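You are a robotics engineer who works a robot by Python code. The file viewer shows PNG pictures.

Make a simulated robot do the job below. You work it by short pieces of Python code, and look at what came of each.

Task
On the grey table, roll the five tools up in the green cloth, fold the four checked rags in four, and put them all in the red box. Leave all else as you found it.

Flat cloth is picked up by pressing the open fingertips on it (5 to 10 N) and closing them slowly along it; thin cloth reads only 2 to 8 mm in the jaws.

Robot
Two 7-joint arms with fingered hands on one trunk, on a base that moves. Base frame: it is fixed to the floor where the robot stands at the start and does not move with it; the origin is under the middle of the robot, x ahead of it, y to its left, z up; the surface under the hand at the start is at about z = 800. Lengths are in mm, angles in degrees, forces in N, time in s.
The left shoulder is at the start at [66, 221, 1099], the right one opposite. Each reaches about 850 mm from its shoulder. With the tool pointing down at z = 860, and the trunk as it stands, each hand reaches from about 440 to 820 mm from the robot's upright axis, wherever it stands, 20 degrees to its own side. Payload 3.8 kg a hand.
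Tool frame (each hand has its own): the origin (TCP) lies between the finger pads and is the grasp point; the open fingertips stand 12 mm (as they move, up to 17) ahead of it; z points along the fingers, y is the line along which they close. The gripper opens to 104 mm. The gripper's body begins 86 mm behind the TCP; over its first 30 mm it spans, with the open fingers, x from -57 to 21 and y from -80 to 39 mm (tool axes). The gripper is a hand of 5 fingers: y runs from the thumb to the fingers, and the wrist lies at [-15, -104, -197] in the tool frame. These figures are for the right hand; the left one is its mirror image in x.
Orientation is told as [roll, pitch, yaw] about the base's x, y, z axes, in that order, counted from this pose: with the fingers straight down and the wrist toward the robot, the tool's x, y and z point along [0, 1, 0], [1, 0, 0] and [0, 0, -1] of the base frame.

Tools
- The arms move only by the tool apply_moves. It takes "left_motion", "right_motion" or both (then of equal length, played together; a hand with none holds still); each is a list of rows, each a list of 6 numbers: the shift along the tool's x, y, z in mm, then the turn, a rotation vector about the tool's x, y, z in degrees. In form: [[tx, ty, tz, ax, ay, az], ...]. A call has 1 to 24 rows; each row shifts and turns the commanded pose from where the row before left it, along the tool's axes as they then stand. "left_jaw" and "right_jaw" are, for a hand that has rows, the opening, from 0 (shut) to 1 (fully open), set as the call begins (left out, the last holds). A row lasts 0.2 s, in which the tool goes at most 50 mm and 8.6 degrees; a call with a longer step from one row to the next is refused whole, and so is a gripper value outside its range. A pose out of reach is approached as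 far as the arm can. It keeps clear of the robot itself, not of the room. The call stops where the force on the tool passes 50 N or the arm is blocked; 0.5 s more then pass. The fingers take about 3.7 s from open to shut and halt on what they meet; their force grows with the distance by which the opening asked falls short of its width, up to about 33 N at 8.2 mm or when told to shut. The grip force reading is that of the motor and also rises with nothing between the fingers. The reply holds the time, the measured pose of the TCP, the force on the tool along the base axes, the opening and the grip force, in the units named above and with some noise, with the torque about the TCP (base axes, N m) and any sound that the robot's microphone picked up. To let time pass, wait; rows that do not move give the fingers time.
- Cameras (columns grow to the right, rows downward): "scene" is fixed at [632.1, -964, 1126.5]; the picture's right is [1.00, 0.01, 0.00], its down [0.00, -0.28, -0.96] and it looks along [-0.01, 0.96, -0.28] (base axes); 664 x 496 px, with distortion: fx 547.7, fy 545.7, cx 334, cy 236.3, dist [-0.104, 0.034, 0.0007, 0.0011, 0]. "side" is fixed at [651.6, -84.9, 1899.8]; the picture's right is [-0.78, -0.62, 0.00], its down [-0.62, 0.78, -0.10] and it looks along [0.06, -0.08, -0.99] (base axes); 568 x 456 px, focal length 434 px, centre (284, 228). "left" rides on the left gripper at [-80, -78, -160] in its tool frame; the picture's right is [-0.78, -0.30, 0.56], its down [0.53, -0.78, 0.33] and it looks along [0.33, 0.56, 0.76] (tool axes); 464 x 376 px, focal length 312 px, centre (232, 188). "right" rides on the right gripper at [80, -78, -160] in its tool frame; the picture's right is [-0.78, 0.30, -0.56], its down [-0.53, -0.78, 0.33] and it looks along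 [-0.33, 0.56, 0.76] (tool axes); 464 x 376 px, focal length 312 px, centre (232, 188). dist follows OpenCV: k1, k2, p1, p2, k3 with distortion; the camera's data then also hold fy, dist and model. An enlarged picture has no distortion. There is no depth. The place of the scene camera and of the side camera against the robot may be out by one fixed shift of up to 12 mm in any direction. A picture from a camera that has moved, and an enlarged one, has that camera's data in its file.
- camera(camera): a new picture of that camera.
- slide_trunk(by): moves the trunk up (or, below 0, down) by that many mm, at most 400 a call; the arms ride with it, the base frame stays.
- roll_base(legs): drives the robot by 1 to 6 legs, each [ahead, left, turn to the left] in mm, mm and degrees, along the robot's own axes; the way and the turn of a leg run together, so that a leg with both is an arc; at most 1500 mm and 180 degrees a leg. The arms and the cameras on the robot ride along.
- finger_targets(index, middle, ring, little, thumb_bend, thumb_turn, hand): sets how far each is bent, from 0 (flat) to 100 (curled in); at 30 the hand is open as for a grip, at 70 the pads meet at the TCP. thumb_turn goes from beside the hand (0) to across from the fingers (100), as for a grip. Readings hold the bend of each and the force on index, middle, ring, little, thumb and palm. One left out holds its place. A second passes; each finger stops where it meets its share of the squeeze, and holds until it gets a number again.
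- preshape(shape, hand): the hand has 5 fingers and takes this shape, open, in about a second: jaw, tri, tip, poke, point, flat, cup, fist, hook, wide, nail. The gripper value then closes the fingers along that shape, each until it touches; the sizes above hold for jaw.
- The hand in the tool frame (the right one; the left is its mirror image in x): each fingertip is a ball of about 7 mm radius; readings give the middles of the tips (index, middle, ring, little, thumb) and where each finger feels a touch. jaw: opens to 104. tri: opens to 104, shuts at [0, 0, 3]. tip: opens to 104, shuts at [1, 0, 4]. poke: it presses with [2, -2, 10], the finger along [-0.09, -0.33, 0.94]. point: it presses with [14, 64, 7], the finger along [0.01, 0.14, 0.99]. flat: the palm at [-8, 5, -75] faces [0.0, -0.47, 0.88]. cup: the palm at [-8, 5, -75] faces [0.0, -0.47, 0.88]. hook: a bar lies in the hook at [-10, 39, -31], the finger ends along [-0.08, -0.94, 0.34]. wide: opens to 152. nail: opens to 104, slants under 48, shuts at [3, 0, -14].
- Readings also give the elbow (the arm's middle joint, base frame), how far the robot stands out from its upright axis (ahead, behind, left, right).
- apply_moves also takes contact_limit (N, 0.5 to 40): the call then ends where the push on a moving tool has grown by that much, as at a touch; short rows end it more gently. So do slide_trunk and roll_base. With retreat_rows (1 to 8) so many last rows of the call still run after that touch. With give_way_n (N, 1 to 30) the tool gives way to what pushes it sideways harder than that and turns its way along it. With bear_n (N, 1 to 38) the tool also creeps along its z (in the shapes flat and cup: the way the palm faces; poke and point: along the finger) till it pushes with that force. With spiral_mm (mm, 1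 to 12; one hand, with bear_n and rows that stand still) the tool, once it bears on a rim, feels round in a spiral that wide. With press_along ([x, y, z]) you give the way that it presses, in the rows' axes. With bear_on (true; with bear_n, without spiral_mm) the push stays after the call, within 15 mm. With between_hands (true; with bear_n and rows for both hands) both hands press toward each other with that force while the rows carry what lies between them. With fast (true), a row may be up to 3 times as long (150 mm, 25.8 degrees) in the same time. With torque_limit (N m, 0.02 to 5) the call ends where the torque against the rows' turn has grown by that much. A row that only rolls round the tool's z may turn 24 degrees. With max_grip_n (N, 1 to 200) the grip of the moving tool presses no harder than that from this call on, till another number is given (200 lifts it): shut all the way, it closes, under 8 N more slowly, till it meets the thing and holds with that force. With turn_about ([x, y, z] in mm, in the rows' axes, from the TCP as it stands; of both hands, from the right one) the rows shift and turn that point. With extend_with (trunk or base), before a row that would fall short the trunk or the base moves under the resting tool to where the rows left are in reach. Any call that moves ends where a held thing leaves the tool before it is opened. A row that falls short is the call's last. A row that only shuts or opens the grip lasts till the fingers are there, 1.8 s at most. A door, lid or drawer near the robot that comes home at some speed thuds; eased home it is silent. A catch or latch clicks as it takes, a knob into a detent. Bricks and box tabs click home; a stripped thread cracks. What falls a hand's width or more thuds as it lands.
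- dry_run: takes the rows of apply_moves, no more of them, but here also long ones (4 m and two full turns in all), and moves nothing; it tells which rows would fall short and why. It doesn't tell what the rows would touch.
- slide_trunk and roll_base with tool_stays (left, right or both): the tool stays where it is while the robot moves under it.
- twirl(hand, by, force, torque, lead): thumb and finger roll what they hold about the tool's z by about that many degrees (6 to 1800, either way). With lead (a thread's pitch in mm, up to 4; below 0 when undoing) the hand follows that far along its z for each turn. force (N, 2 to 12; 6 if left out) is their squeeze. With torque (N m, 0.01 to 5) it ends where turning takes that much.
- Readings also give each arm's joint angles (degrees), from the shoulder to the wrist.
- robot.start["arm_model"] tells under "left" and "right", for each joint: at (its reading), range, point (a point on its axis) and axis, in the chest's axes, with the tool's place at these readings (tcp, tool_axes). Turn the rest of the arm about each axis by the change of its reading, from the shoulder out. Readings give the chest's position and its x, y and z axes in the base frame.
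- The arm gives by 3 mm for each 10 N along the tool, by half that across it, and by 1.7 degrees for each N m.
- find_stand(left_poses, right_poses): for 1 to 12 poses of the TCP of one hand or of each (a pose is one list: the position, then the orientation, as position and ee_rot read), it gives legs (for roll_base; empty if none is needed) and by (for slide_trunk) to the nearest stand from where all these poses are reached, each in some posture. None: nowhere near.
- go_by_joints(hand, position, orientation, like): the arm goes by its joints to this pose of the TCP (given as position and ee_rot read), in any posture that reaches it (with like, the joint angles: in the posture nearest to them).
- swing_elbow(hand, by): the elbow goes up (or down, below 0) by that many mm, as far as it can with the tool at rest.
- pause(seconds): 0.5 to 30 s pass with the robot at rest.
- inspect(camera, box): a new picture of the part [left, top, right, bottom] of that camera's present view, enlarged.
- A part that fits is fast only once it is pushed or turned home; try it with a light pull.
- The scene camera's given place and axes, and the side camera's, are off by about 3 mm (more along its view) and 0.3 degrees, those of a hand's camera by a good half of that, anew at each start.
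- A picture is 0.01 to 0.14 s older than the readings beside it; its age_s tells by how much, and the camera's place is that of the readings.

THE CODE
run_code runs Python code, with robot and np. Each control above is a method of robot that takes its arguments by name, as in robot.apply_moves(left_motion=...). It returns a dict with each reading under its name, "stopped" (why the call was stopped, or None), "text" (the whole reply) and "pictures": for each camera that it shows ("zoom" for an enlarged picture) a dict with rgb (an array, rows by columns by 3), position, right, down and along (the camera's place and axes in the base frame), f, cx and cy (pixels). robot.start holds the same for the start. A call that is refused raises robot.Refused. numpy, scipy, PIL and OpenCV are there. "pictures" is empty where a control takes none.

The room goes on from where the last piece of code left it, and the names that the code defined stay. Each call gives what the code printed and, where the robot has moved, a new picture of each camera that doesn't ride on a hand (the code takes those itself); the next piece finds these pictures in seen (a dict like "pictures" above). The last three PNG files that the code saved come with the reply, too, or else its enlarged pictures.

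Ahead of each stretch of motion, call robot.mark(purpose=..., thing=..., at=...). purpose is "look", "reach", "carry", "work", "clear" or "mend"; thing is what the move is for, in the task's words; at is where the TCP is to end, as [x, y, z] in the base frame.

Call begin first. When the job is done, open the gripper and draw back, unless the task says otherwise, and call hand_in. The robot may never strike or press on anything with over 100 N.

Request:
begin()

```text
The code runs in /workdir/runs/start0.
t: 0.0
left_position: [508.1, 48.2, 932.7]
left_ee_rot: [0.2, 0.3, 0.4]
left_contact_force: [0.0, 0.0, 0.0]
left_torque: [0.0, 0.0, 0.0]
left_finger_gap: 103.7
left_gripper_force: 0.0
left_shape: jaw
left_bend: [30.0, 30.0, 30.0, 30.0, 30.0, 97.0]
left_finger forces: [0.1, 0.0, 0.1, 0.0, 0.1, 0.0]
left_fingertips: [[-5.7, 58.0, 3.2], [10.7, 58.9, 3.1], [28.7, 59.8, 0.3], [43.0, 57.4, -18.7], [-0.2, -58.9, 1.6]]
left_joint angles: [85.8, 34.9, -68.7, 117.1, 47.6, -97.2, 71.5]
left_elbow: [314.9, 366.0, 1040.0]
right_position: [422.2, -311.2, 1042.7]
right_ee_rot: [0.2, -0.4, 0.2]
right_contact_force: [0.0, 0.0, 0.0]
right_torque: [0.0, 0.0, 0.0]
right_finger_gap: 103.7
right_gripper_force: 0.1
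right_shape: jaw
right_bend: [30.0, 30.0, 30.0, 30.0, 30.0, 97.0]
right_finger forces: [0.0, 0.0, 0.0, 0.1, 0.1, 0.0]
right_fingertips: [[6.0, 58.6, 3.6], [-10.5, 59.4, 3.8], [-27.9, 59.0, 0.1], [-43.0, 57.0, -19.3], [0.1, -59.0, 2.6]]
right_joint angles: [44.0, 111.8, -10.7, 132.5, 96.7, -64.0, 39.7]
right_elbow: [34.9, -493.9, 1201.1]
trunk travel left (down, up): [-181.0, 275.0]
robot x, y, heading: [1.5, -1.3, -0.0]
stands out: [580.0, 320.0, 430.0, 570.0]
chest position: [27.4, -0.0, 1106.2]
chest axes: [[0.9804, 0.0, -0.1972], [0.0, 1.0, 0.0001], [0.1972, -0.0001, 0.9804]]
at 0 s; pictures: scene, side
```

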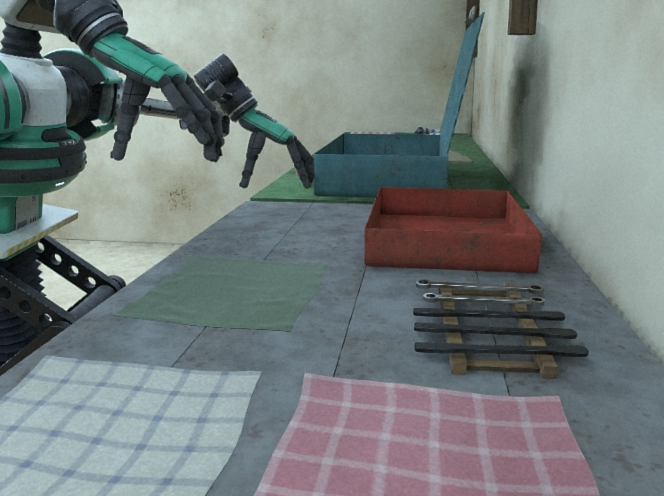

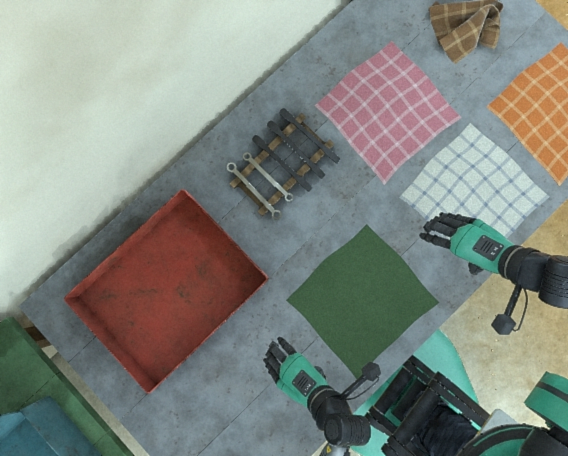

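```python
import cv2, json
from PIL import Image
print(robot.start.keys())
print({k:(v if k!='rgb' else v.shape) for k,v in robot.start['pictures']['side'].items()})
print({k:(v if k!='rgb' else v.shape) for k,v in robot.start['pictures']['scene'].items()})
print(robot.start['arm_model'])
r=robot.inspect(camera='side',box=[380,0,568,150])
print({k:(v if k!='rgb' else v.shape) for k,v in r['pictures']['zoom'].items()})
r=robot.inspect(camera='side',box=[210,90,360,230])
r=robot.inspect(camera='scene',box=[390,260,610,400])
```

```text
dict_keys(['stopped', 'text', 't', 'left_position', 'left_ee_rot', 'left_contact_force', 'left_torque', 'left_finger_gap', 'left_gripper_force', 'left_shape', 'left_bend', 'left_finger forces', 'left_fingertips', 'left_joint angles', 'left_elbow', 'right_position', 'right_ee_rot', 'right_contact_force', 'right_torque', 'right_finger_gap', 'right_gripper_force', 'right_shape', 'right_bend', 'right_finger forces', 'right_fingertips', 'right_joint angles', 'right_elbow', 'trunk travel left (down, up)', 'robot x, y, heading', 'stands out', 'chest position', 'chest axes', 'pictures', 'arm_model'])
{'position': array([ 651.6,  -84.9, 1899.8]), 'right': array([-0.7834, -0.6215,  0.    ]), 'down': array([-0.6182,  0.7793, -0.1026]), 'along': array([ 0.0638, -0.0804, -0.9947]), 'f': 434.3, 'cx': 284.0, 'cy': 228.0, 'age_s': 0.034, 'rgb': (456, 568, 3)}
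{'position': array([ 632.1, -964. , 1126.5]), 'right': array([1.    , 0.0087, 0.    ]), 'down': array([ 0.0024, -0.2781, -0.9606]), 'along': array([-0.0084,  0.9605, -0.2781]), 'f': 547.7, 'cx': 334.0, 'cy': 236.3, 'fy': 545.7, 'dist': array([-0.104 ,  0.034 ,  0.0007,  0.0011,  0.    ]), 'model': 'radial', 'age_s': 0.029, 'rgb': (496, 664, 3)}
{'left': {'at': [85.77, 34.93, -68.65, 117.15, 47.57, -97.19, 71.52], 'range': [[-66.0, 170.0], [-23.0, 147.0], [-147.0, 147.0], [2.0, 144.0], [-164.0, 164.0], [-115.0, 115.0], [-172.0, 172.0]], 'point': [[39.7, 152.1, 0.2], [39.7, 221.2, 0.2], [111.3, 271.3, -5.1], [295.0, 365.8, -7.8], [337.1, 271.8, 28.1], [364.7, 62.0, 98.5], [405.6, 62.4, 61.7]], 'axis': [[0.0, -1.0, 0.0001], [0.0736, 0.0001, 0.9973], [-0.8177, -0.5725, 0.0603], [0.1393, -0.2985, -0.9442], [-0.1239, 0.9407, -0.3157], [-0.6312, -0.3202, -0.7064], [-0.7441, -0.007, 0.668]], 'slides': [False, False, False, False, False, False, False], 'tcp': [505.2, 48.4, -75.0], 'tool_axes': [[-0.0075, 1.0, 0.0021], [0.9813, 0.0069, 0.1923], [0.1923, 0.0035, -0.9813]]}, 'right': {'at': [43.96, 111.77, -10.67, 132.45, 96.71, -63.96, 39.72], 'range': [[-66.0, 170.0], [-23.0, 147.0], [-147.0, 147.0], [2.0, 144.0], [-164.0, 164.0], [-115.0, 115.0], [-172.0, 172.0]], 'point': [[39.7, -152.0, 0.2], [39.7, -221.0, 0.2], [17.1, -302.4, 23.6], [-11.1, -494.2, 94.7], [82.1, -455.4, 136.0], [256.9, -326.9, 187.8], [298.2, -326.7, 151.5]], 'axis': [[0.0, -1.0, 0.0001], [-0.7197, 0.0, -0.6943], [-0.2575, -0.9286, 0.267], [-0.5004, 0.3646, 0.7853], [0.7837, 0.5762, 0.2319], [0.4238, -0.7691, 0.4784], [0.752, 0.0043, -0.6592]], 'slides': [False, False, False, False, False, False, False], 'tcp': [399.3, -310.9, 16.0], 'tool_axes': [[-0.0033, 1.0, 0.0028], [0.979, 0.0027, 0.2038], [0.2038, 0.0034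, -0.979]]}}
{'position': array([ 651.6,  -84.9, 1899.8]), 'right': array([-0.7834, -0.6215,  0.    ]), 'down': array([-0.6182,  0.7793, -0.1026]), 'along': array([ 0.0638, -0.0804, -0.9947]), 'f': 1312.2, 'cx': -290.0, 'cy': 688.9, 'age_s': 0.034, 'rgb': (456, 568, 3)}
at 0 s; pictures: 002_zoom.png, 003_zoom.png, 004_zoom.png
```

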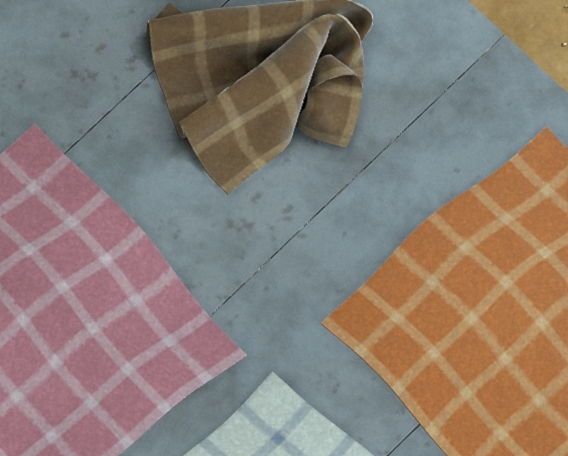

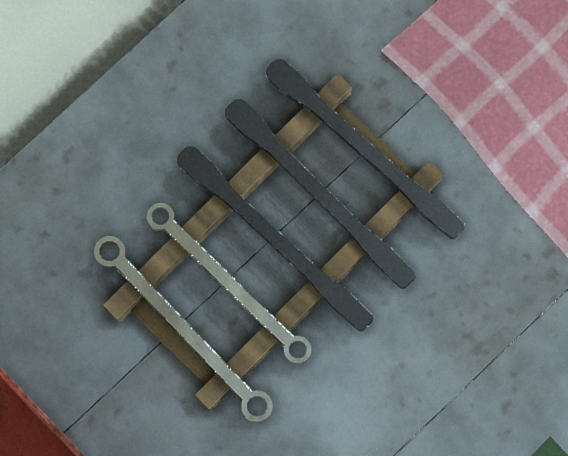

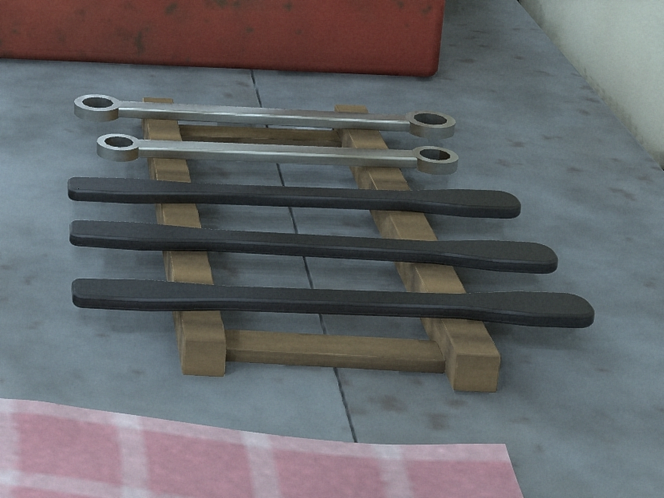

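```python
def K(p): return p['f'],p.get('fy',p['f']),p['cx'],p['cy']
def proj(p,P):
    P=np.asarray(P,float); d=P-np.array(p['position'])
    x=d@np.array(p['right']); y=d@np.array(p['down']); z=d@np.array(p['along'])
    x=x/z;y=y/z
    if 'dist' in p and p['dist'] is not None:
        k1,k2,p1,p2,k3=p['dist']; r2=x*x+y*y; c=1+k1*r2+k2*r2**2+k3*r2**3
        x,y=x*c+2*p1*x*y+p2*(r2+2*x*x), y*c+p1*(r2+2*y*y)+2*p2*x*y
    fx,fy,cx,cy=K(p)
    return np.stack([fx*x+cx,fy*y+cy],-1)
def ray(p,u,v):
    fx,fy,cx,cy=K(p)
    if 'dist' in p and p['dist'] is not None:
        q=cv2.undistortPoints(np.array([[[u,v]]],float),np.array([[fx,0,cx],[0,fy,cy],[0,0,1.]]),np.array(p['dist'],float))[0,0]
    else: q=[(u-cx)/fx,(v-cy)/fy]
    d=np.array(p['along'])+q[0]*np.array(p['right'])+q[1]*np.array(p['down'])
    return d/np.linalg.norm(d)
def onz(p,u,v,z=800):
    d=ray(p,u,v); o=np.array(p['position']); return o+d*(z-o[2])/d[2]
def tri(obs):
    A=np.zeros((3,3));b=np.zeros(3)
    for p,u,v in obs:
        d=ray(p,u,v);M=np.eye(3)-np.outer(d,d);A+=M;b+=M@np.array(p['position'])
    X=np.linalg.solve(A,b)
    return X,[np.round(proj(p,X)-[u,v],1) for p,u,v in obs]
def plan(p,x0,x1,y0,y1,s=1.0,z=800,name=None,grid=100):
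    # picture up = +x, picture left = +y
    xs=np.arange(x1,x0,-1/s); ys=np.arange(y1,y0,-1/s)
    X,Y=np.meshgrid(xs,ys,indexing='ij')
    P=np.stack([X,Y,np.full_like(X,z)],-1)
    uv=proj(p,P).astype(np.float32)
    dep=(P-np.array(p['position']))@np.array(p['along'])
    uv[dep<=0]=-10
    im=cv2.remap(np.ascontiguousarray(p['rgb']),uv[...,0],uv[...,1],cv2.INTER_CUBIC)
    if grid:
        im2=im.copy()
        for x in range(int(np.ceil(x0/grid)*grid),int(x1)+1,grid):
            r=int(round((x1-x)*s)); cv2.line(im2,(0,r),(im.shape[1],r),(255,255,0),1); cv2.putText(im,str(x),(2,r-2),0,0.4,(255,255,0),1);cv2.putText(im2,str(x),(2,r-2),0,0.4,(255,255,0),1)
        for y in range(int(np.ceil(y0/grid)*grid),int(y1)+1,grid):
            c=int(round((y1-y)*s)); cv2.line(im2,(c,0),(c,im.shape[0]),(255,255,0),1); cv2.putText(im,str(y),(c+2,12),0,0.4,(255,255,0),1);cv2.putText(im2,str(y),(c+2,12),0,0.4,(255,255,0),1)
        im=cv2.addWeighted(im,0.65,im2,0.35,0)
    if name: Image.fromarray(im).save(name)
    return im
S0=robot.start['pictures']['side'];C0=robot.start['pictures']['scene']
plan(S0,200,1100,-1150,500,0.8,name='p1.png')
plan(C0,200,1100,-600,500,0.8,name='p2.png');
```

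```text
at 0 s; pictures: p1.png, p2.png
```

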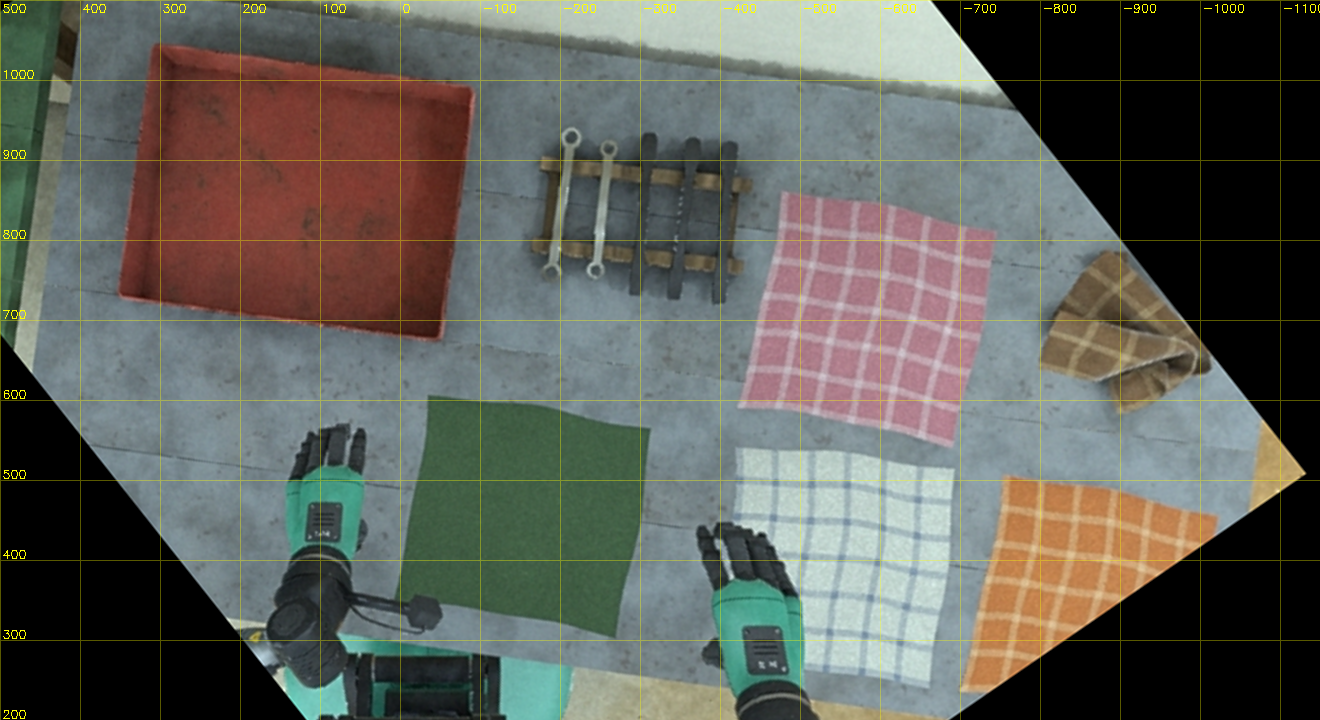

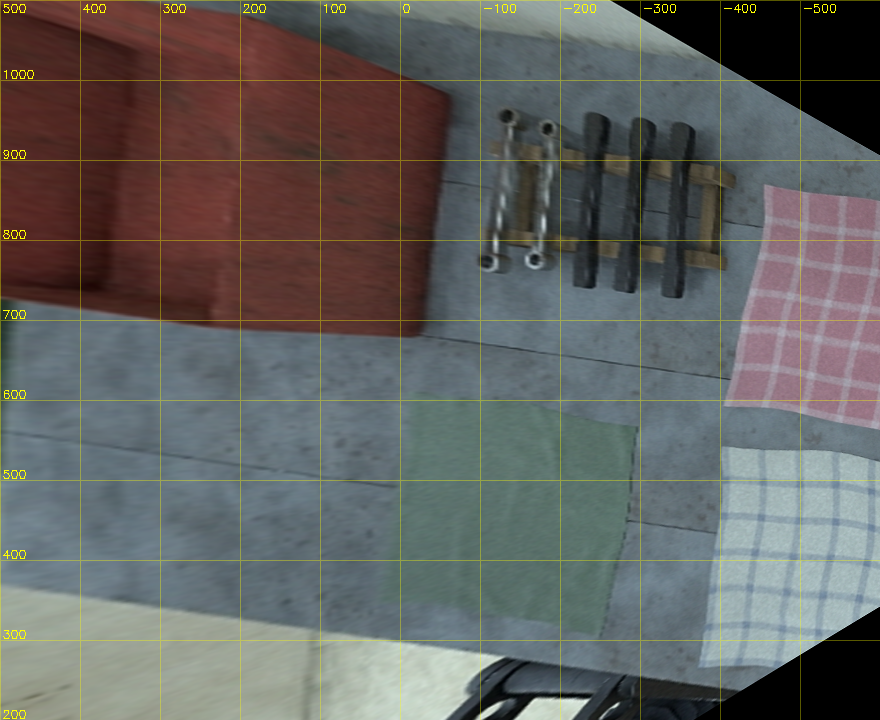

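```python
def zoom(cam,box,name=None):
    r=robot.inspect(camera=cam,box=[int(b) for b in box]); p=r['pictures']['zoom']
    if name: Image.fromarray(p['rgb']).save(name)
    return p
Za=zoom('side',[270,200,450,380]); Zb=zoom('scene',[100,240,340,400]); Zc=zoom('side',[300,30,520,220])
```

```text
at 0 s; pictures: 005_zoom.png, 006_zoom.png, 007_zoom.png
```

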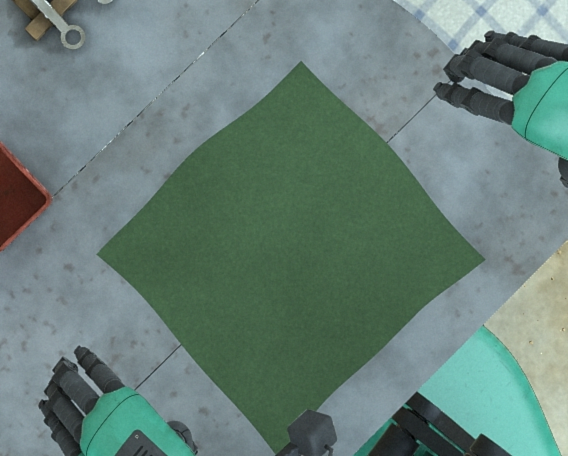

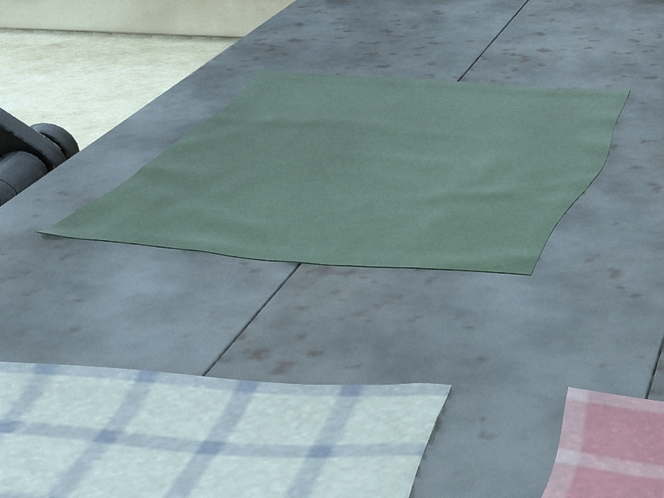

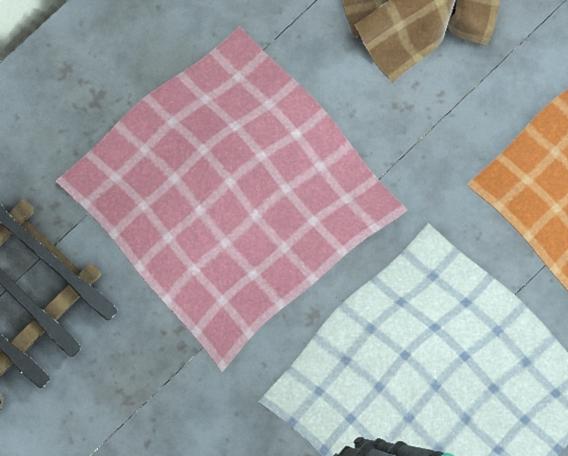

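```python
for a,b in [((Za,301,61),(Zb,532,274)),((Za,485,259),(Zb,37,232)),((Za,97,254),(Zb,630,90)),((Zc,259,402),(Zb,451,384)),((Zc,222,372),(Zb,568,387))]:
    print(tri([a,b]))
Zt=zoom('side',[210,90,360,230]); Zu=zoom('scene',[390,260,610,400])
for a,b in [((Zt,109,251),(Zu,430,119)),((Zt,257,405),(Zu,97,102)),((Zt,160,216),(Zu,435,154)),((Zt,297,349),(Zu,118,141)),((Zt,381,52),(Zu,505,444)),((Zt,342,82),(Zu,476,355)),((Zt,437,172),(Zu,203,341))]:
    print(tri([a,b]))
```

```text
(array([ 566.93413504, -310.90518443,  807.15092459]), [array([-2.6, -1.8]), array([-6.4, -0.4])])
(array([ 307.37871441, -266.62193659,  808.60482363]), [array([-3. , -1.2]), array([-6. , -1.1])])
(array([608.60628753, -34.99874976, 806.78945494]), [array([-2.8, -2.2]), array([-5.2, -0.2])])
(array([ 542.40046802, -416.6967938 ,  808.42879948]), [array([-2.2, -1.4]), array([-6.6, -0.4])])
(array([ 591.98119998, -418.40714896,  808.15699018]), [array([-1.6, -1.2]), array([-5.1, -0.2])])
(array([ 922.52837773, -210.51832877,  829.30679875]), [array([-2.1, -3. ]), array([-5.7,  0.8])])
(array([ 758.1105867 , -187.25915236,  829.31401306]), [array([-2.3, -2.4]), array([-4.8,  0.3])])
(array([ 908.93426102, -256.45748931,  829.53121444]), [array([-2. , -2.9]), array([-5.9,  0.8])])
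(array([ 760.79281105, -240.17829534,  829.25822943]), [array([-2. , -2.1]), array([-4.6,  0.3])])
(array([ 859.27262107, -472.97966224,  810.97638844]), [array([-1.8, -2.9]), array([-7.9,  0.7])])
(array([ 865.16176741, -430.41199127,  821.64250692]), [array([-1.1, -1.7]), array([-4.2,  0.5])])
(array([ 763.75479001, -419.75667603,  821.01196783]), [array([-2.6, -3.1]), array([-8.4,  0.5])])
at 0 s; pictures: 008_zoom.png, 009_zoom.png
```

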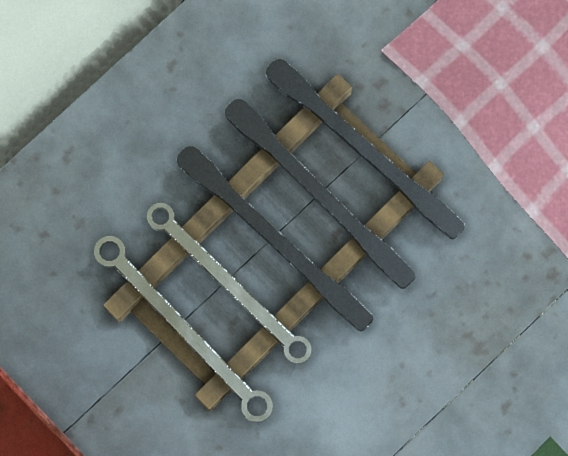

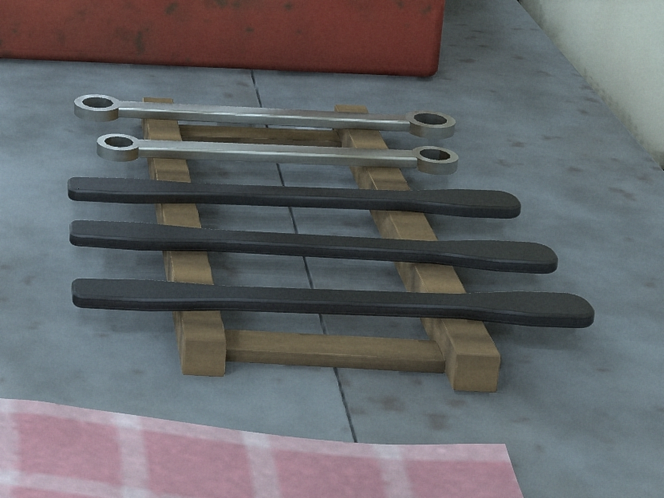

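```python
def cam(c,name=None):
    p=robot.camera(camera=c)['pictures'][c]
    if name: Image.fromarray(p['rgb']).save(name)
    return p
L0=cam('left');R0=cam('right')
Image.fromarray(np.hstack([cv2.resize(L0['rgb'],None,fx=1.5,fy=1.5,interpolation=cv2.INTER_CUBIC),cv2.resize(R0['rgb'],None,fx=1.5,fy=1.5,interpolation=cv2.INTER_CUBIC)])).save('h.png')
for p in (L0,R0): print({k:(v if k!='rgb' else v.shape) for k,v in p.items()})
plan(L0,200,1100,-600,500,0.8,name='p1.png');plan(R0,200,1100,-600,500,0.8,name='p2.png');
```

```text
{'position': array([ 431.9,  -33.1, 1092.5]), 'right': array([-0.2943, -0.7766, -0.557 ]), 'down': array([-0.7821,  0.5308, -0.3267]), 'along': array([ 0.5494,  0.3395, -0.7635]), 'f': 311.8, 'cx': 232.0, 'cy': 188.0, 'age_s': 0.036, 'rgb': (376, 464, 3)}
{'position': array([ 342.5, -231.9, 1202.4]), 'right': array([ 0.2942, -0.7769,  0.5567]), 'down': array([-0.7736, -0.5356, -0.3387]), 'along': array([ 0.5614, -0.3309, -0.7585]), 'f': 311.8, 'cx': 232.0, 'cy': 188.0, 'age_s': 0.041, 'rgb': (376, 464, 3)}
at 0 s; pictures: h.png, p1.png, p2.png
```

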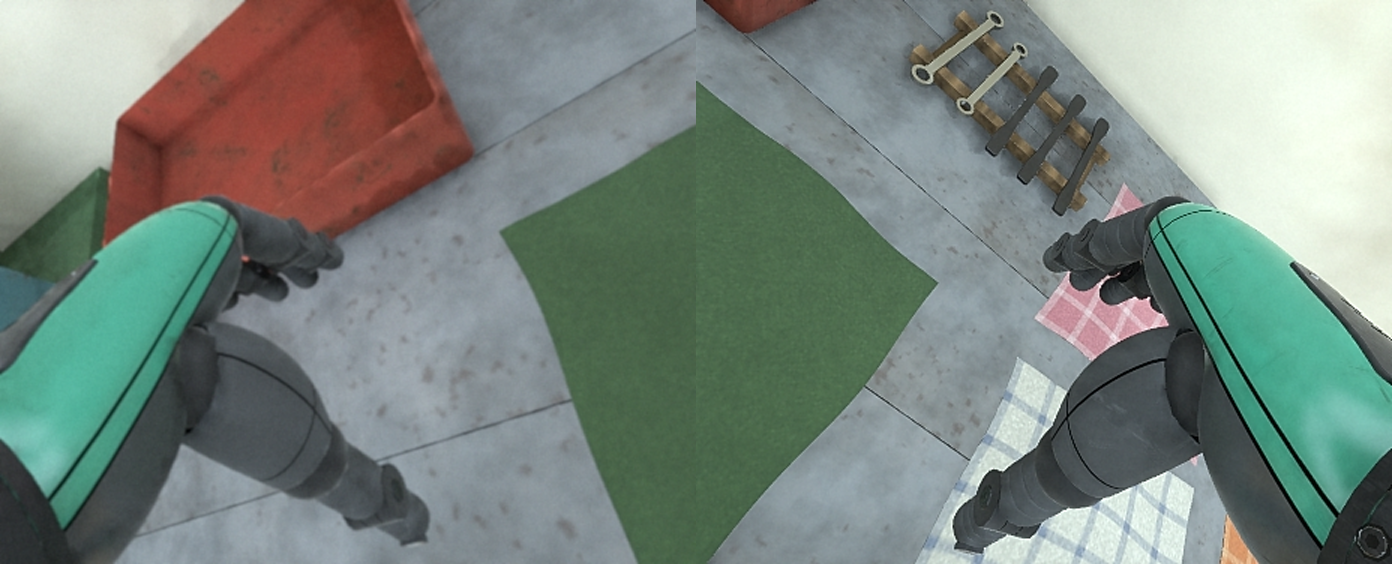

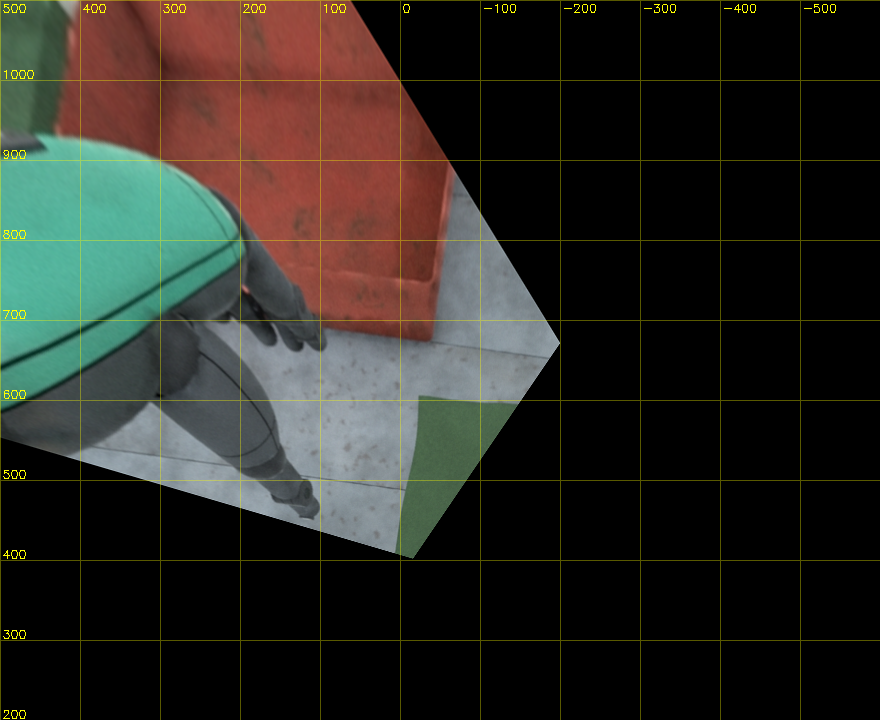

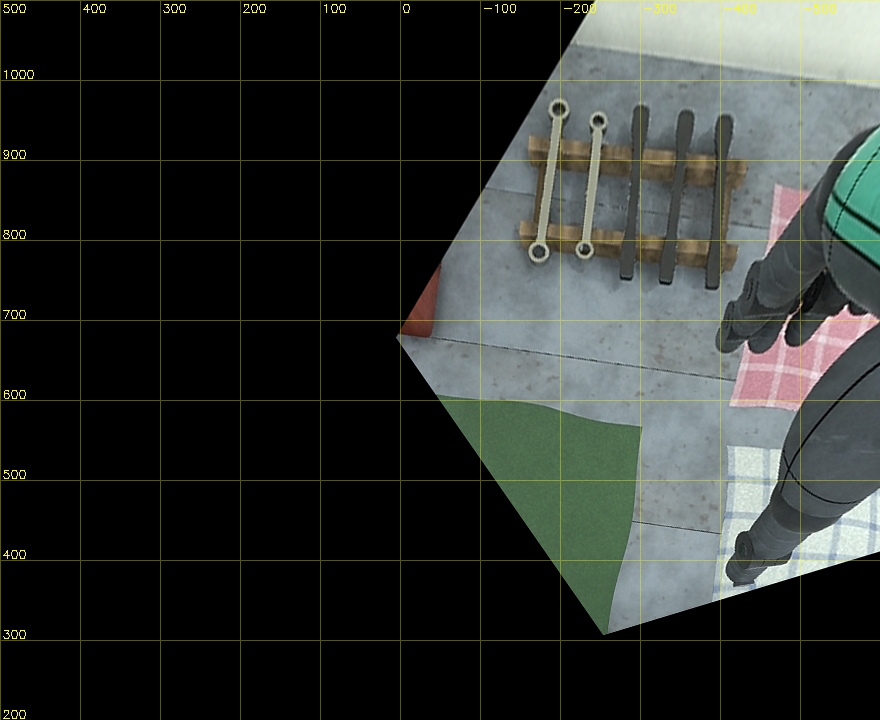

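```python
from scipy.spatial.transform import Rotation as Rot, Slerp
from scipy.optimize import least_squares
Ra=zoom('right',[60,0,340,230]); Rb=zoom('right',[0,170,260,376]); La=zoom('left',[250,50,464,290])
```

```text
at 0 s; pictures: 012_zoom.png, 013_zoom.png, 014_zoom.png
```

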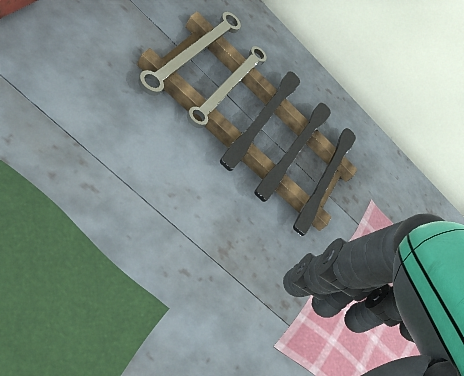

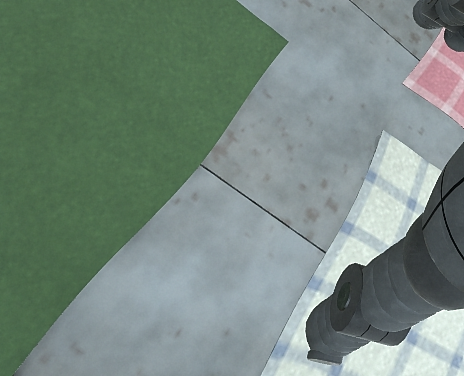

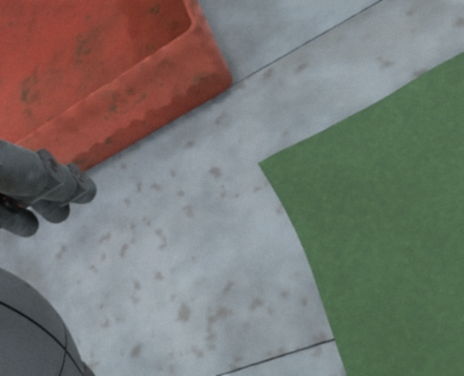

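```python
obs=[
 [('side',Za,301,61),('scene',Zb,532,274),('right',Ra,168,308),('right',Rb,288,42)],
 [('side',Za,485,259),('scene',Zb,37,232)],
 [('side',Za,97,254),('scene',Zb,630,90),('left',La,259,164)],
 [('side',Zc,259,402),('scene',Zb,451,384),('right',Rb,383,130)],
 [('side',Zc,222,372),('scene',Zb,568,387),('right',Ra,274,346),('right',Rb,402,83)],
 [('side',Zt,381,52),('scene',Zu,505,444),('right',Ra,372,199)],
 [('side',Za,388,142),('scene',Zb,300,263),('right',Rb,201,165)],
 [('side',Za,179,345),('scene',Zb,458,81),('left',La,334,340)],
 [('side',Zt,109,251),('scene',Zu,430,119),('right',Ra,231,20)],
 [('side',Zt,257,405),('scene',Zu,97,102),('right',Ra,152,80)],
 [('side',Zt,160,216),('scene',Zu,435,154),('right',Ra,258,54)],
 [('side',Zt,297,349),('scene',Zu,118,141),('right',Ra,199,115)],
]
names=['side','scene','left','right']
def adj(p,dp,rv):
    # dp in base axes, rv in camera axes
    M=np.array([p['right'],p['down'],p['along']],float).T
    U_,_,Vt=np.linalg.svd(M); M=U_@Vt
    M=M@Rot.from_rotvec(np.radians(rv)).as_matrix()
    q=dict(p); q['position']=np.array(p['position'])+dp; q['right'],q['down'],q['along']=M.T
    return q
X0=np.array([tri([(o[1],o[2],o[3]) for o in ob[:2]])[0] for ob in obs])
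def res(x):
    sh=x[:3]; c=x[3:27].reshape(4,6); z0=x[27]; X=x[28:].reshape(-1,3); r=[]
    r+=list(sh/7)
    for i,n in enumerate(names):
        r+=list(c[i,:3]/(2.5 if i<2 else 2.5)); r+=list(c[i,3:]/(0.25 if i<2 else 0.25))
    for P,ob in zip(X,obs):
        for n,p,u,v in ob:
            i=names.index(n); q=adj(p,c[i,:3]+(sh if i<2 else 0),c[i,3:]); r+=list((proj(q,P)-[u,v])/1.0)
    r+=list((X[:8,2]-z0)/0.7); r.append((z0-802)/3)
    r+=list((X[8:,2]-X[8:,2].mean())/0.7)
    return np.array(r)
sol=least_squares(res,np.r_[np.zeros(27),802,X0.ravel()])
x=sol.x; np.set_printoptions(precision=1,suppress=True,linewidth=170)
print('shift',x[:3],'z0',x[27]); print(np.round(x[3:27].reshape(4,6),2).tolist()); print(x[28:].reshape(-1,3)); print(sol.cost)
CAL={n:(x[3+6*i:6+6*i]+(x[:3] if i<2 else 0),x[6+6*i:9+6*i]) for i,n in enumerate(names)}
def fix(n,p):
    if n in('side','scene'): return adj(p,*CAL[n])
    return adj(p,np.zeros(3),CAL[n][1])
```

```text
shift [-3.4  7.2 -4.2] z0 803.7070660244855
[[0.17, 0.87, 0.74, -0.03, -0.14, 0.06], [-0.61, 0.05, -1.27, 0.17, -0.19, 0.21], [0.14, -0.22, 1.19, 0.09, 0.02, 0.06], [0.3, -0.7, -1.84, -0.09, -0.25, -0.03]]
[[ 562.6 -301.   803. ]
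 [ 302.3 -256.6  804.4]
 [ 604.1  -24.1  803.3]
 [ 538.2 -406.7  803.7]
 [ 587.6 -408.3  803.4]
 [ 856.1 -462.7  804.9]
 [ 446.3 -289.6  803.3]
 [ 487.1   -6.5  803.7]
 [ 918.9 -200.   824.5]
 [ 754.  -176.8  824.9]
 [ 905.3 -246.   824.5]
 [ 756.6 -230.1  824.8]]
14.173143072584942
at 0 s; pictures: none, as the robot has not moved
```

```python
RR0=np.array([[0,1,0],[1,0,0],[0,0,-1.]]).T
def e2R(e): return Rot.from_euler('xyz',e,degrees=True).as_matrix()@RR0
def R2e(R): return Rot.from_matrix(R@RR0.T).as_euler('xyz',degrees=True)
def Rz(a): return Rot.from_euler('z',a,degrees=True).as_matrix()
a=onz(fix('side',Za),179,345,803); b=onz(fix('side',Za),388,142,803); print(np.degrees(np.arctan2((a-b)[0],(a-b)[1])))
a=onz(fix('side',Za),55,193,803); b=onz(fix('side',Zc),445,122,803); print(np.degrees(np.arctan2((a-b)[0],(a-b)[1])))
TA=-8.1; TR=Rz(TA)     # table axes u (away), v (left)
def t2b(p): return TR@np.asarray(p,float)
def b2t(p): return TR.T@np.asarray(p,float)
def tcam(p):
    q=dict(p)
    for k in('position','right','down','along'): q[k]=b2t(p[k])
    return q
def look(n,box=None,name=None):
    p=zoom(n,box) if box is not None else cam(n)
    if name: Image.fromarray(p['rgb']).save(name)
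    return tcam(fix(n,p))
St=tcam(fix('side',S0))
plan(St,250,1100,-1050,500,0.85,z=803,name='p1.png')
AM=robot.start['arm_model']
def fk(h,q):
    m=AM[h]; R=np.eye(3); t=np.zeros(3); pts=[];axs=[]
    for i in range(7):
        a=np.array(m['axis'][i]);a/=np.linalg.norm(a); p=np.array(m['point'][i])
        pts.append(R@p+t); axs.append(R@a)
        Ri=Rot.from_rotvec(a*np.radians(q[i]-m['at'][i])).as_matrix()
        t=t+R@(p-Ri@p); R=R@Ri
    return R@np.array(m['tcp'])+t, R@np.array(m['tool_axes']).T, np.array(pts), np.array(axs)
s=robot.start
for h in('left','right'):
    p,R,pts,axs=fk(h,s[h+'_joint angles']); C=np.array(s['chest axes']).T
    print(C@p+s['chest position'], R2e(C@R), s[h+'_ee_rot'])
    print((pts-p)@R, axs@R)
```

```text
8.228431645816821
8.427077472957077
[507.9  48.4 932.8] [0.3 0.3 0.4] [0.2, 0.3, 0.4]
[[ 107.4 -441.8 -162.7]
 [ 176.5 -441.3 -162.4]
 [ 226.1 -371.7 -143.3]
 [ 319.1 -191.2 -105.1]
 [ 224.8 -143.6 -132.6]
 [  15.  -104.4 -197.2]
 [  15.   -71.4 -153.2]] [[-1.  -0.  -0. ]
 [ 0.   0.3 -1. ]
 [-0.6 -0.8 -0.2]
 [-0.3 -0.   1. ]
 [ 0.9 -0.2  0.3]
 [-0.3 -0.8  0.6]
 [-0.  -0.6 -0.8]]
[ 421.7 -311.  1043. ] [ 0.1 -0.4  0.2] [0.2, -0.4, 0.2]
[[ 160.1 -354.5  -57.4]
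 [  91.1 -354.7  -57.6]
 [   9.9 -372.4  -85.3]
 [-181.7 -386.2 -161.1]
 [-143.1 -286.5 -182.4]
 [ -15.  -104.4 -197.3]
 [ -15.1  -71.4 -153.3]] [[-1.  -0.  -0. ]
 [ 0.  -0.8  0.5]
 [-0.9 -0.2 -0.3]
 [ 0.4 -0.3 -0.9]
 [ 0.6  0.8 -0.1]
 [-0.8  0.5 -0.4]
 [-0.   0.6  0.8]]
at 0 s; pictures: p1.png
```

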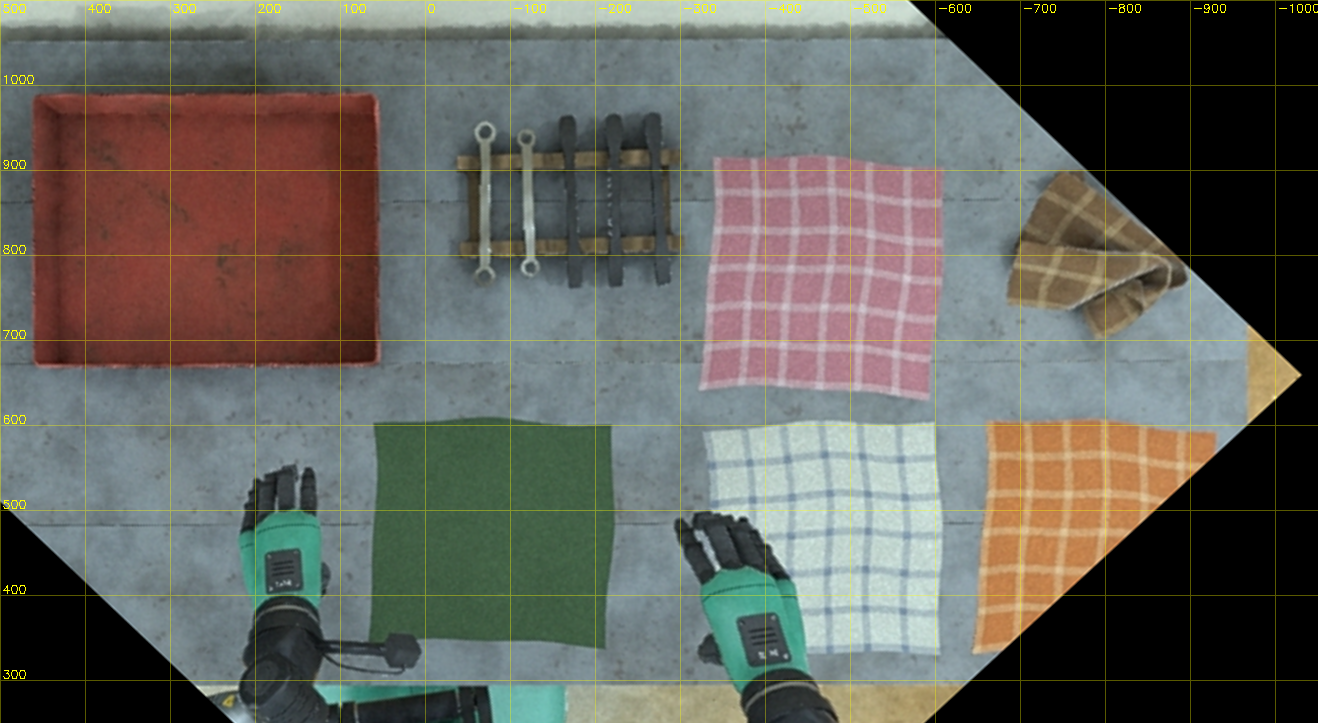

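```python
TA=-8.2; TR=Rz(TA)
def TRot(yaw=0,pitch=0,roll=0):
    # tool orientation in table axes: pitch about the tool's x (>0: fingers point ahead), roll about the tool's y, then yaw
    return Rz(yaw)@Rot.from_euler('y',-pitch,degrees=True).as_matrix()@Rot.from_euler('x',roll,degrees=True).as_matrix()@RR0
def pose6(p,R): return [float(v) for v in np.r_[t2b(p),R2e(TR@R)]]
def fs(L=None,R=None):
    kw={}
    if L: kw['left_poses']=[pose6(p,r) for p,r in L]
    if R: kw['right_poses']=[pose6(p,r) for p,r in R]
    r=robot.find_stand(**kw); return r['text']
print(fs(R=[([862,-270,820],TRot(90))]))
print(fs(R=[([862,-270,820],TRot(90)),([862,-170,820],TRot(90)),([500,-72,812],TRot(0))],L=[([862,-70,820],TRot(-90)),([470,-72,812],TRot(0))]))
print(fs(R=[([590,-170,810],TRot(30)),([360,-170,810],TRot(30))],L=[([590,30,810],TRot(-30)),([360,30,810],TRot(-30))]))
print(fs(R=[([590,-170,810],TRot(0)),([360,-170,810],TRot(0))],L=[([590,30,810],TRot(0)),([360,30,810],TRot(0))]))
print(fs(R=[([590,-170,810],TRot(80)),([360,-170,810],TRot(80))],L=[([590,30,810],TRot(-80)),([360,30,810],TRot(-80))]))
for u in (700,750,800,850,900,950,1000):
    print(u,fs(R=[([u,-220,820],TRot(0))]))
for u in (650,700,750,800,850,900,950):
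    print(u,fs(R=[([u,-120,820],TRot(90))]))
```

```text
legs: [[75.0, -375.0, 0.0], [0.0, 0.0, 60.0]]
by: 0.0
legs: None
by: None
legs: [[0.0, 75.0, 0.0], [0.0, 0.0, -15.0]]
by: 0.0
legs: [[75.0, -150.0, 0.0]]
by: 100.0
legs: [[150.0, 150.0, 0.0]]
by: 0.0
700 legs: []
by: -100.0
750 legs: [[75.0, 0.0, 0.0]]
by: 0.0
800 legs: [[75.0, 0.0, 0.0]]
by: -100.0
850 legs: [[150.0, -75.0, 0.0]]
by: 0.0
900 legs: [[75.0, -150.0, 0.0], [0.0, 0.0, 15.0]]
by: -100.0
950 legs: [[75.0, -225.0, 0.0], [0.0, 0.0, 60.0]]
by: 0.0
1000 legs: [[75.0, -225.0, 0.0], [0.0, 0.0, 60.0]]
by: 0.0
650 legs: [[75.0, 0.0, 0.0]]
by: 0.0
700 legs: [[150.0, 0.0, 0.0]]
by: 0.0
750 legs: [[75.0, -75.0, 0.0], [0.0, 0.0, 15.0]]
by: -100.0
800 legs: [[75.0, -150.0, 0.0], [0.0, 0.0, 60.0]]
by: 0.0
850 legs: [[75.0, -225.0, 0.0], [0.0, 0.0, 60.0]]
by: 0.0
900 legs: [[75.0, -225.0, 0.0], [0.0, 0.0, 60.0]]
by: 0.0
950 legs: None
by: None
at 0 s; pictures: scene, side
```

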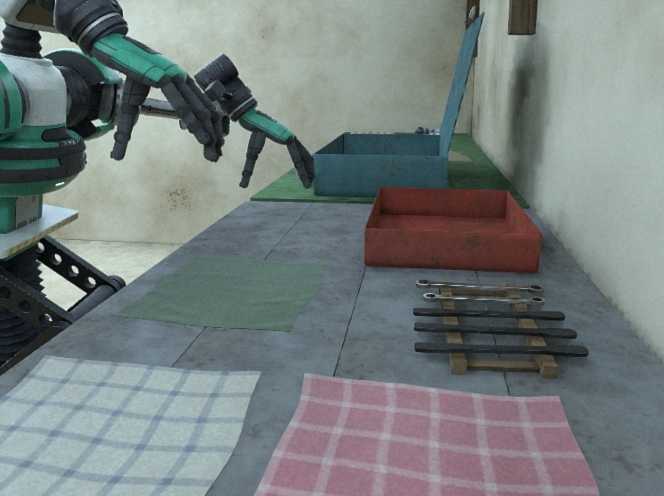

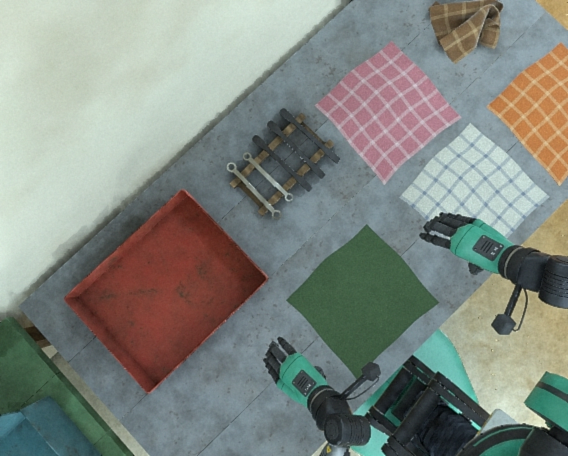

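```python
Ba=look('scene',[0,130,260,400]); Bb=look('side',[340,300,568,456]); Bc=look('scene',[0,0,340,250])
```

```text
at 0 s; pictures: 035_zoom.png, 036_zoom.png, 037_zoom.png
```

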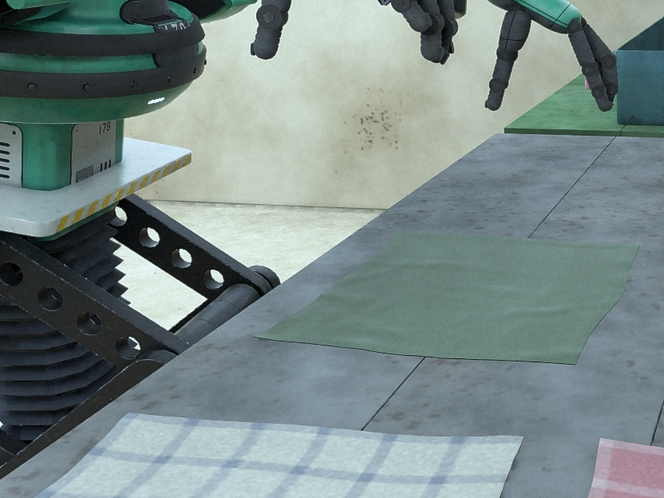

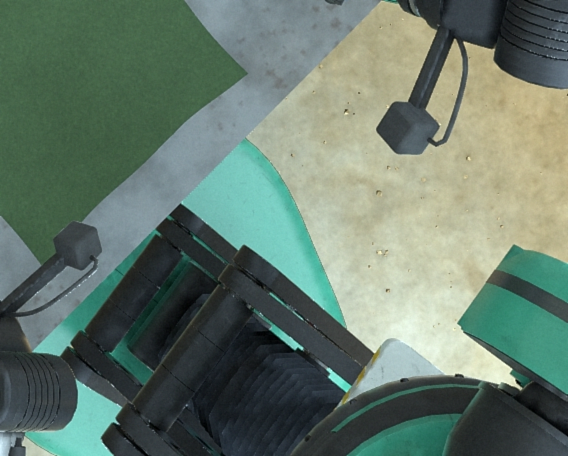

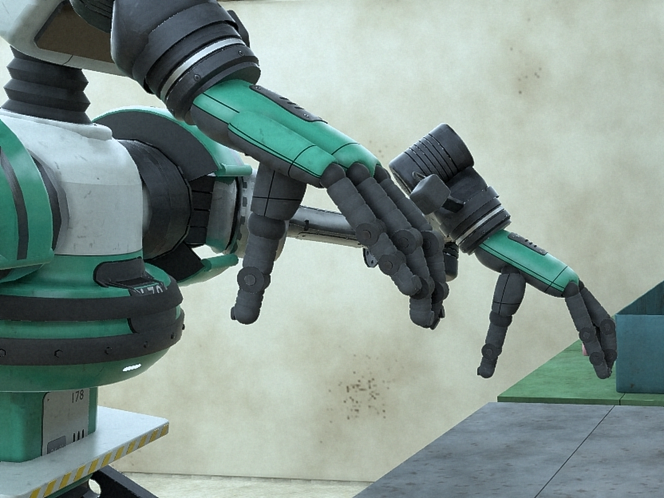

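```python
print(tri([(Ba,42,224),(Bb,392,341)]))
print(tri([(Ba,160,360),(Bb,243,252)]))
print(tri([(Ba,262,275),(Bb,112,432)]))
for y in (-100,0,100): 
    print(y,onz(Ba,190,152,tri([(Ba,42,224),(Bb,392,341)])[0][2]))
print(onz(Bb,246,139,803),onz(Bb,30,352,803))
print(robot.dry_run(right_motion=[[0,300,200,0,0,0]])['text'])
print(robot.dry_run(right_motion=[[0,380,200,0,0,0]])['text'])
print(robot.dry_run(right_motion=[[0,420,200,0,0,0]])['text'])
print(robot.dry_run(right_motion=[[0,500,200,0,0,0]])['text'])
```

```text
(array([  87.7, -123.2,  859.2]), [array([2.3, 0.7]), array([2.2, 0.7])])
(array([173.5, -97.2, 717.1]), [array([11.5,  2. ]), array([9.8, 3.7])])
(array([141.1, 133.9, 716. ]), [array([6.7, 1.3]), array([7. , 3.5])])
-100 [ 45.1 156.8 859.2]
0 [ 45.1 156.8 859.2]
100 [ 45.1 156.8 859.2]
[ 291.8 -164.3  803. ] [293.3 133.4 803. ]
every row is in reach
right fingertips at the last pose, as now bent (base frame): [[781.0, -303.0, 843.0], [782.0, -320.0, 842.0], [782.0, -337.0, 845.0], [780.0, -352.0, 864.0], [664.0, -310.0, 843.0]]
right hand would fall short: row 1 (row 1: the arm is stretched; short by 21.0 mm and 0.0 degrees; the last pose is in reach with the trunk moved by -50.0 mm; with extend_with the robot looks for a place from which the rows are in reach)
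right fingertips at the last pose, as now bent (base frame): [[861.0, -303.0, 843.0], [862.0, -320.0, 842.0], [862.0, -337.0, 846.0], [860.0, -352.0, 865.0], [744.0, -309.0, 843.0]]
right hand would fall short: row 1 (row 1: the arm is stretched; short by 64.0 mm and 0.0 degrees; the last pose is in reach with the trunk moved by -150.0 mm; with extend_with the robot looks for a place from which the rows are in reach)
right fingertips at the last pose, as now bent (base frame): [[901.0, -303.0, 843.0], [902.0, -320.0, 842.0], [902.0, -337.0, 846.0], [900.0, -352.0, 865.0], [784.0, -309.0, 844.0]]
right hand would fall short: row 1 (row 1: the arm is stretched; short by 147.0 mm and 0.0 degrees; no clear posture reaches the last pose from here; it does with the base 200.0 mm ahead and 0.0 to the left; with extend_with the robot looks for a place from which the rows are in reach)
right fingertips at the last pose, as now bent (base frame): [[981.0, -303.0, 844.0], [982.0, -320.0, 843.0], [982.0, -337.0, 847.0], [980.0, -352.0, 866.0], [864.0, -309.0, 844.0]]
at 0 s; pictures: scene, side
```

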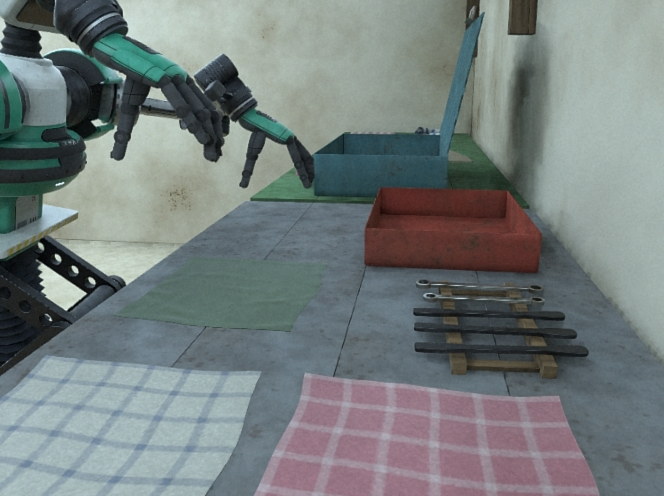

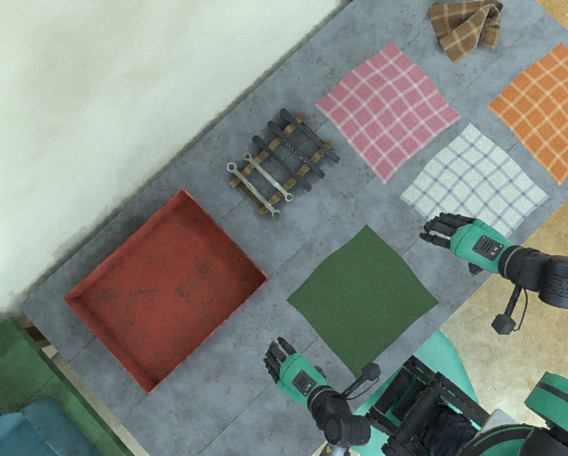

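```python
def fsd(L=None,R=None):
    kw={}
    if L: kw['left_poses']=[pose6(p,r) for p,r in L]
    if R: kw['right_poses']=[pose6(p,r) for p,r in R]
    return robot.find_stand(**kw)['text'].replace('\n',' ')
for lean in (0,10,20):
    print('R',lean,fsd(R=[([862,-270,821],TRot(90,0,-lean)),([862,-70,821],TRot(90,0,-lean)),([520,-72,812],TRot(0,0,-lean)),([495,-72,812],TRot(0,0,-lean))]))
    print('L',lean,fsd(L=[([862,-270,821],TRot(-90,0,lean)),([862,-70,821],TRot(-90,0,lean)),([520,-72,812],TRot(0,0,lean)),([495,-72,812],TRot(0,0,lean))]))
print(TRot(90,0,-20)[:,2],TRot(-90,0,20)[:,2])
LO={h:np.array(AM[h]['range'])[:,0] for h in AM}; HI={h:np.array(AM[h]['range'])[:,1] for h in AM}
def ik(h,p,R,q0,it=60):
    # p,R in chest axes
    q=np.array(q0,float); mid=(LO[h]+HI[h])/2; rg=(HI[h]-LO[h])/2
    for k in range(it):
        pp,RR,pts,axs=fk(h,q)
        e=np.r_[p-pp,200*Rot.from_matrix(R@RR.T).as_rotvec()]
        J=np.vstack([np.cross(axs,pp-pts).T,200*axs.T])
        Ji=J.T@np.linalg.inv(J@J.T+100*np.eye(6))
        n=np.linalg.norm(e)
        if n>80: e=e*80/n
        g=-((q-mid)/rg)**5*0.15*(k<it-12)
        dq=Ji@e+(np.eye(7)-Ji@J)@g
        q=np.clip(q+np.degrees(dq),LO[h]+1,HI[h]-1)
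    pp,RR,pts,axs=fk(h,q)
    return q,np.linalg.norm(p-pp),np.degrees(Rot.from_matrix(R@RR.T).magnitude()),pts
CH0=np.array(robot.start['chest axes']).T; CP0=np.array(robot.start['chest position'])
def reach(h,p,R,stand,q0=None,CP=None,CH=None):
    CP=CP0 if CP is None else CP; CH=CH0 if CH is None else CH
    B=Rz(stand[2]); C=B@CH; c=B@CP+[stand[0],stand[1],0]
    q,e,a,pts=ik(h,C.T@(np.array(p,float)-c),C.T@R,AM['left']['at'] if q0 is None else q0)
    return q,e,a,(CH@pts.T).T+CP
```

```text
R 0 legs: [[75.0, -375.0, 0.0], [0.0, 0.0, 60.0]] by: 0.0
L 0 legs: None by: None
R 10 legs: [[75.0, -300.0, 0.0], [0.0, 0.0, 60.0]] by: 0.0
L 10 legs: None by: None
R 20 legs: [[75.0, -150.0, 0.0], [0.0, 0.0, 15.0]] by: -100.0
L 20 legs: [[75.0, 75.0, 0.0], [0.0, 0.0, -60.0]] by: -100.0
[ 0.3 -0.  -0.9] [ 0.3  0.  -0.9]
at 0 s; pictures: scene, side
```

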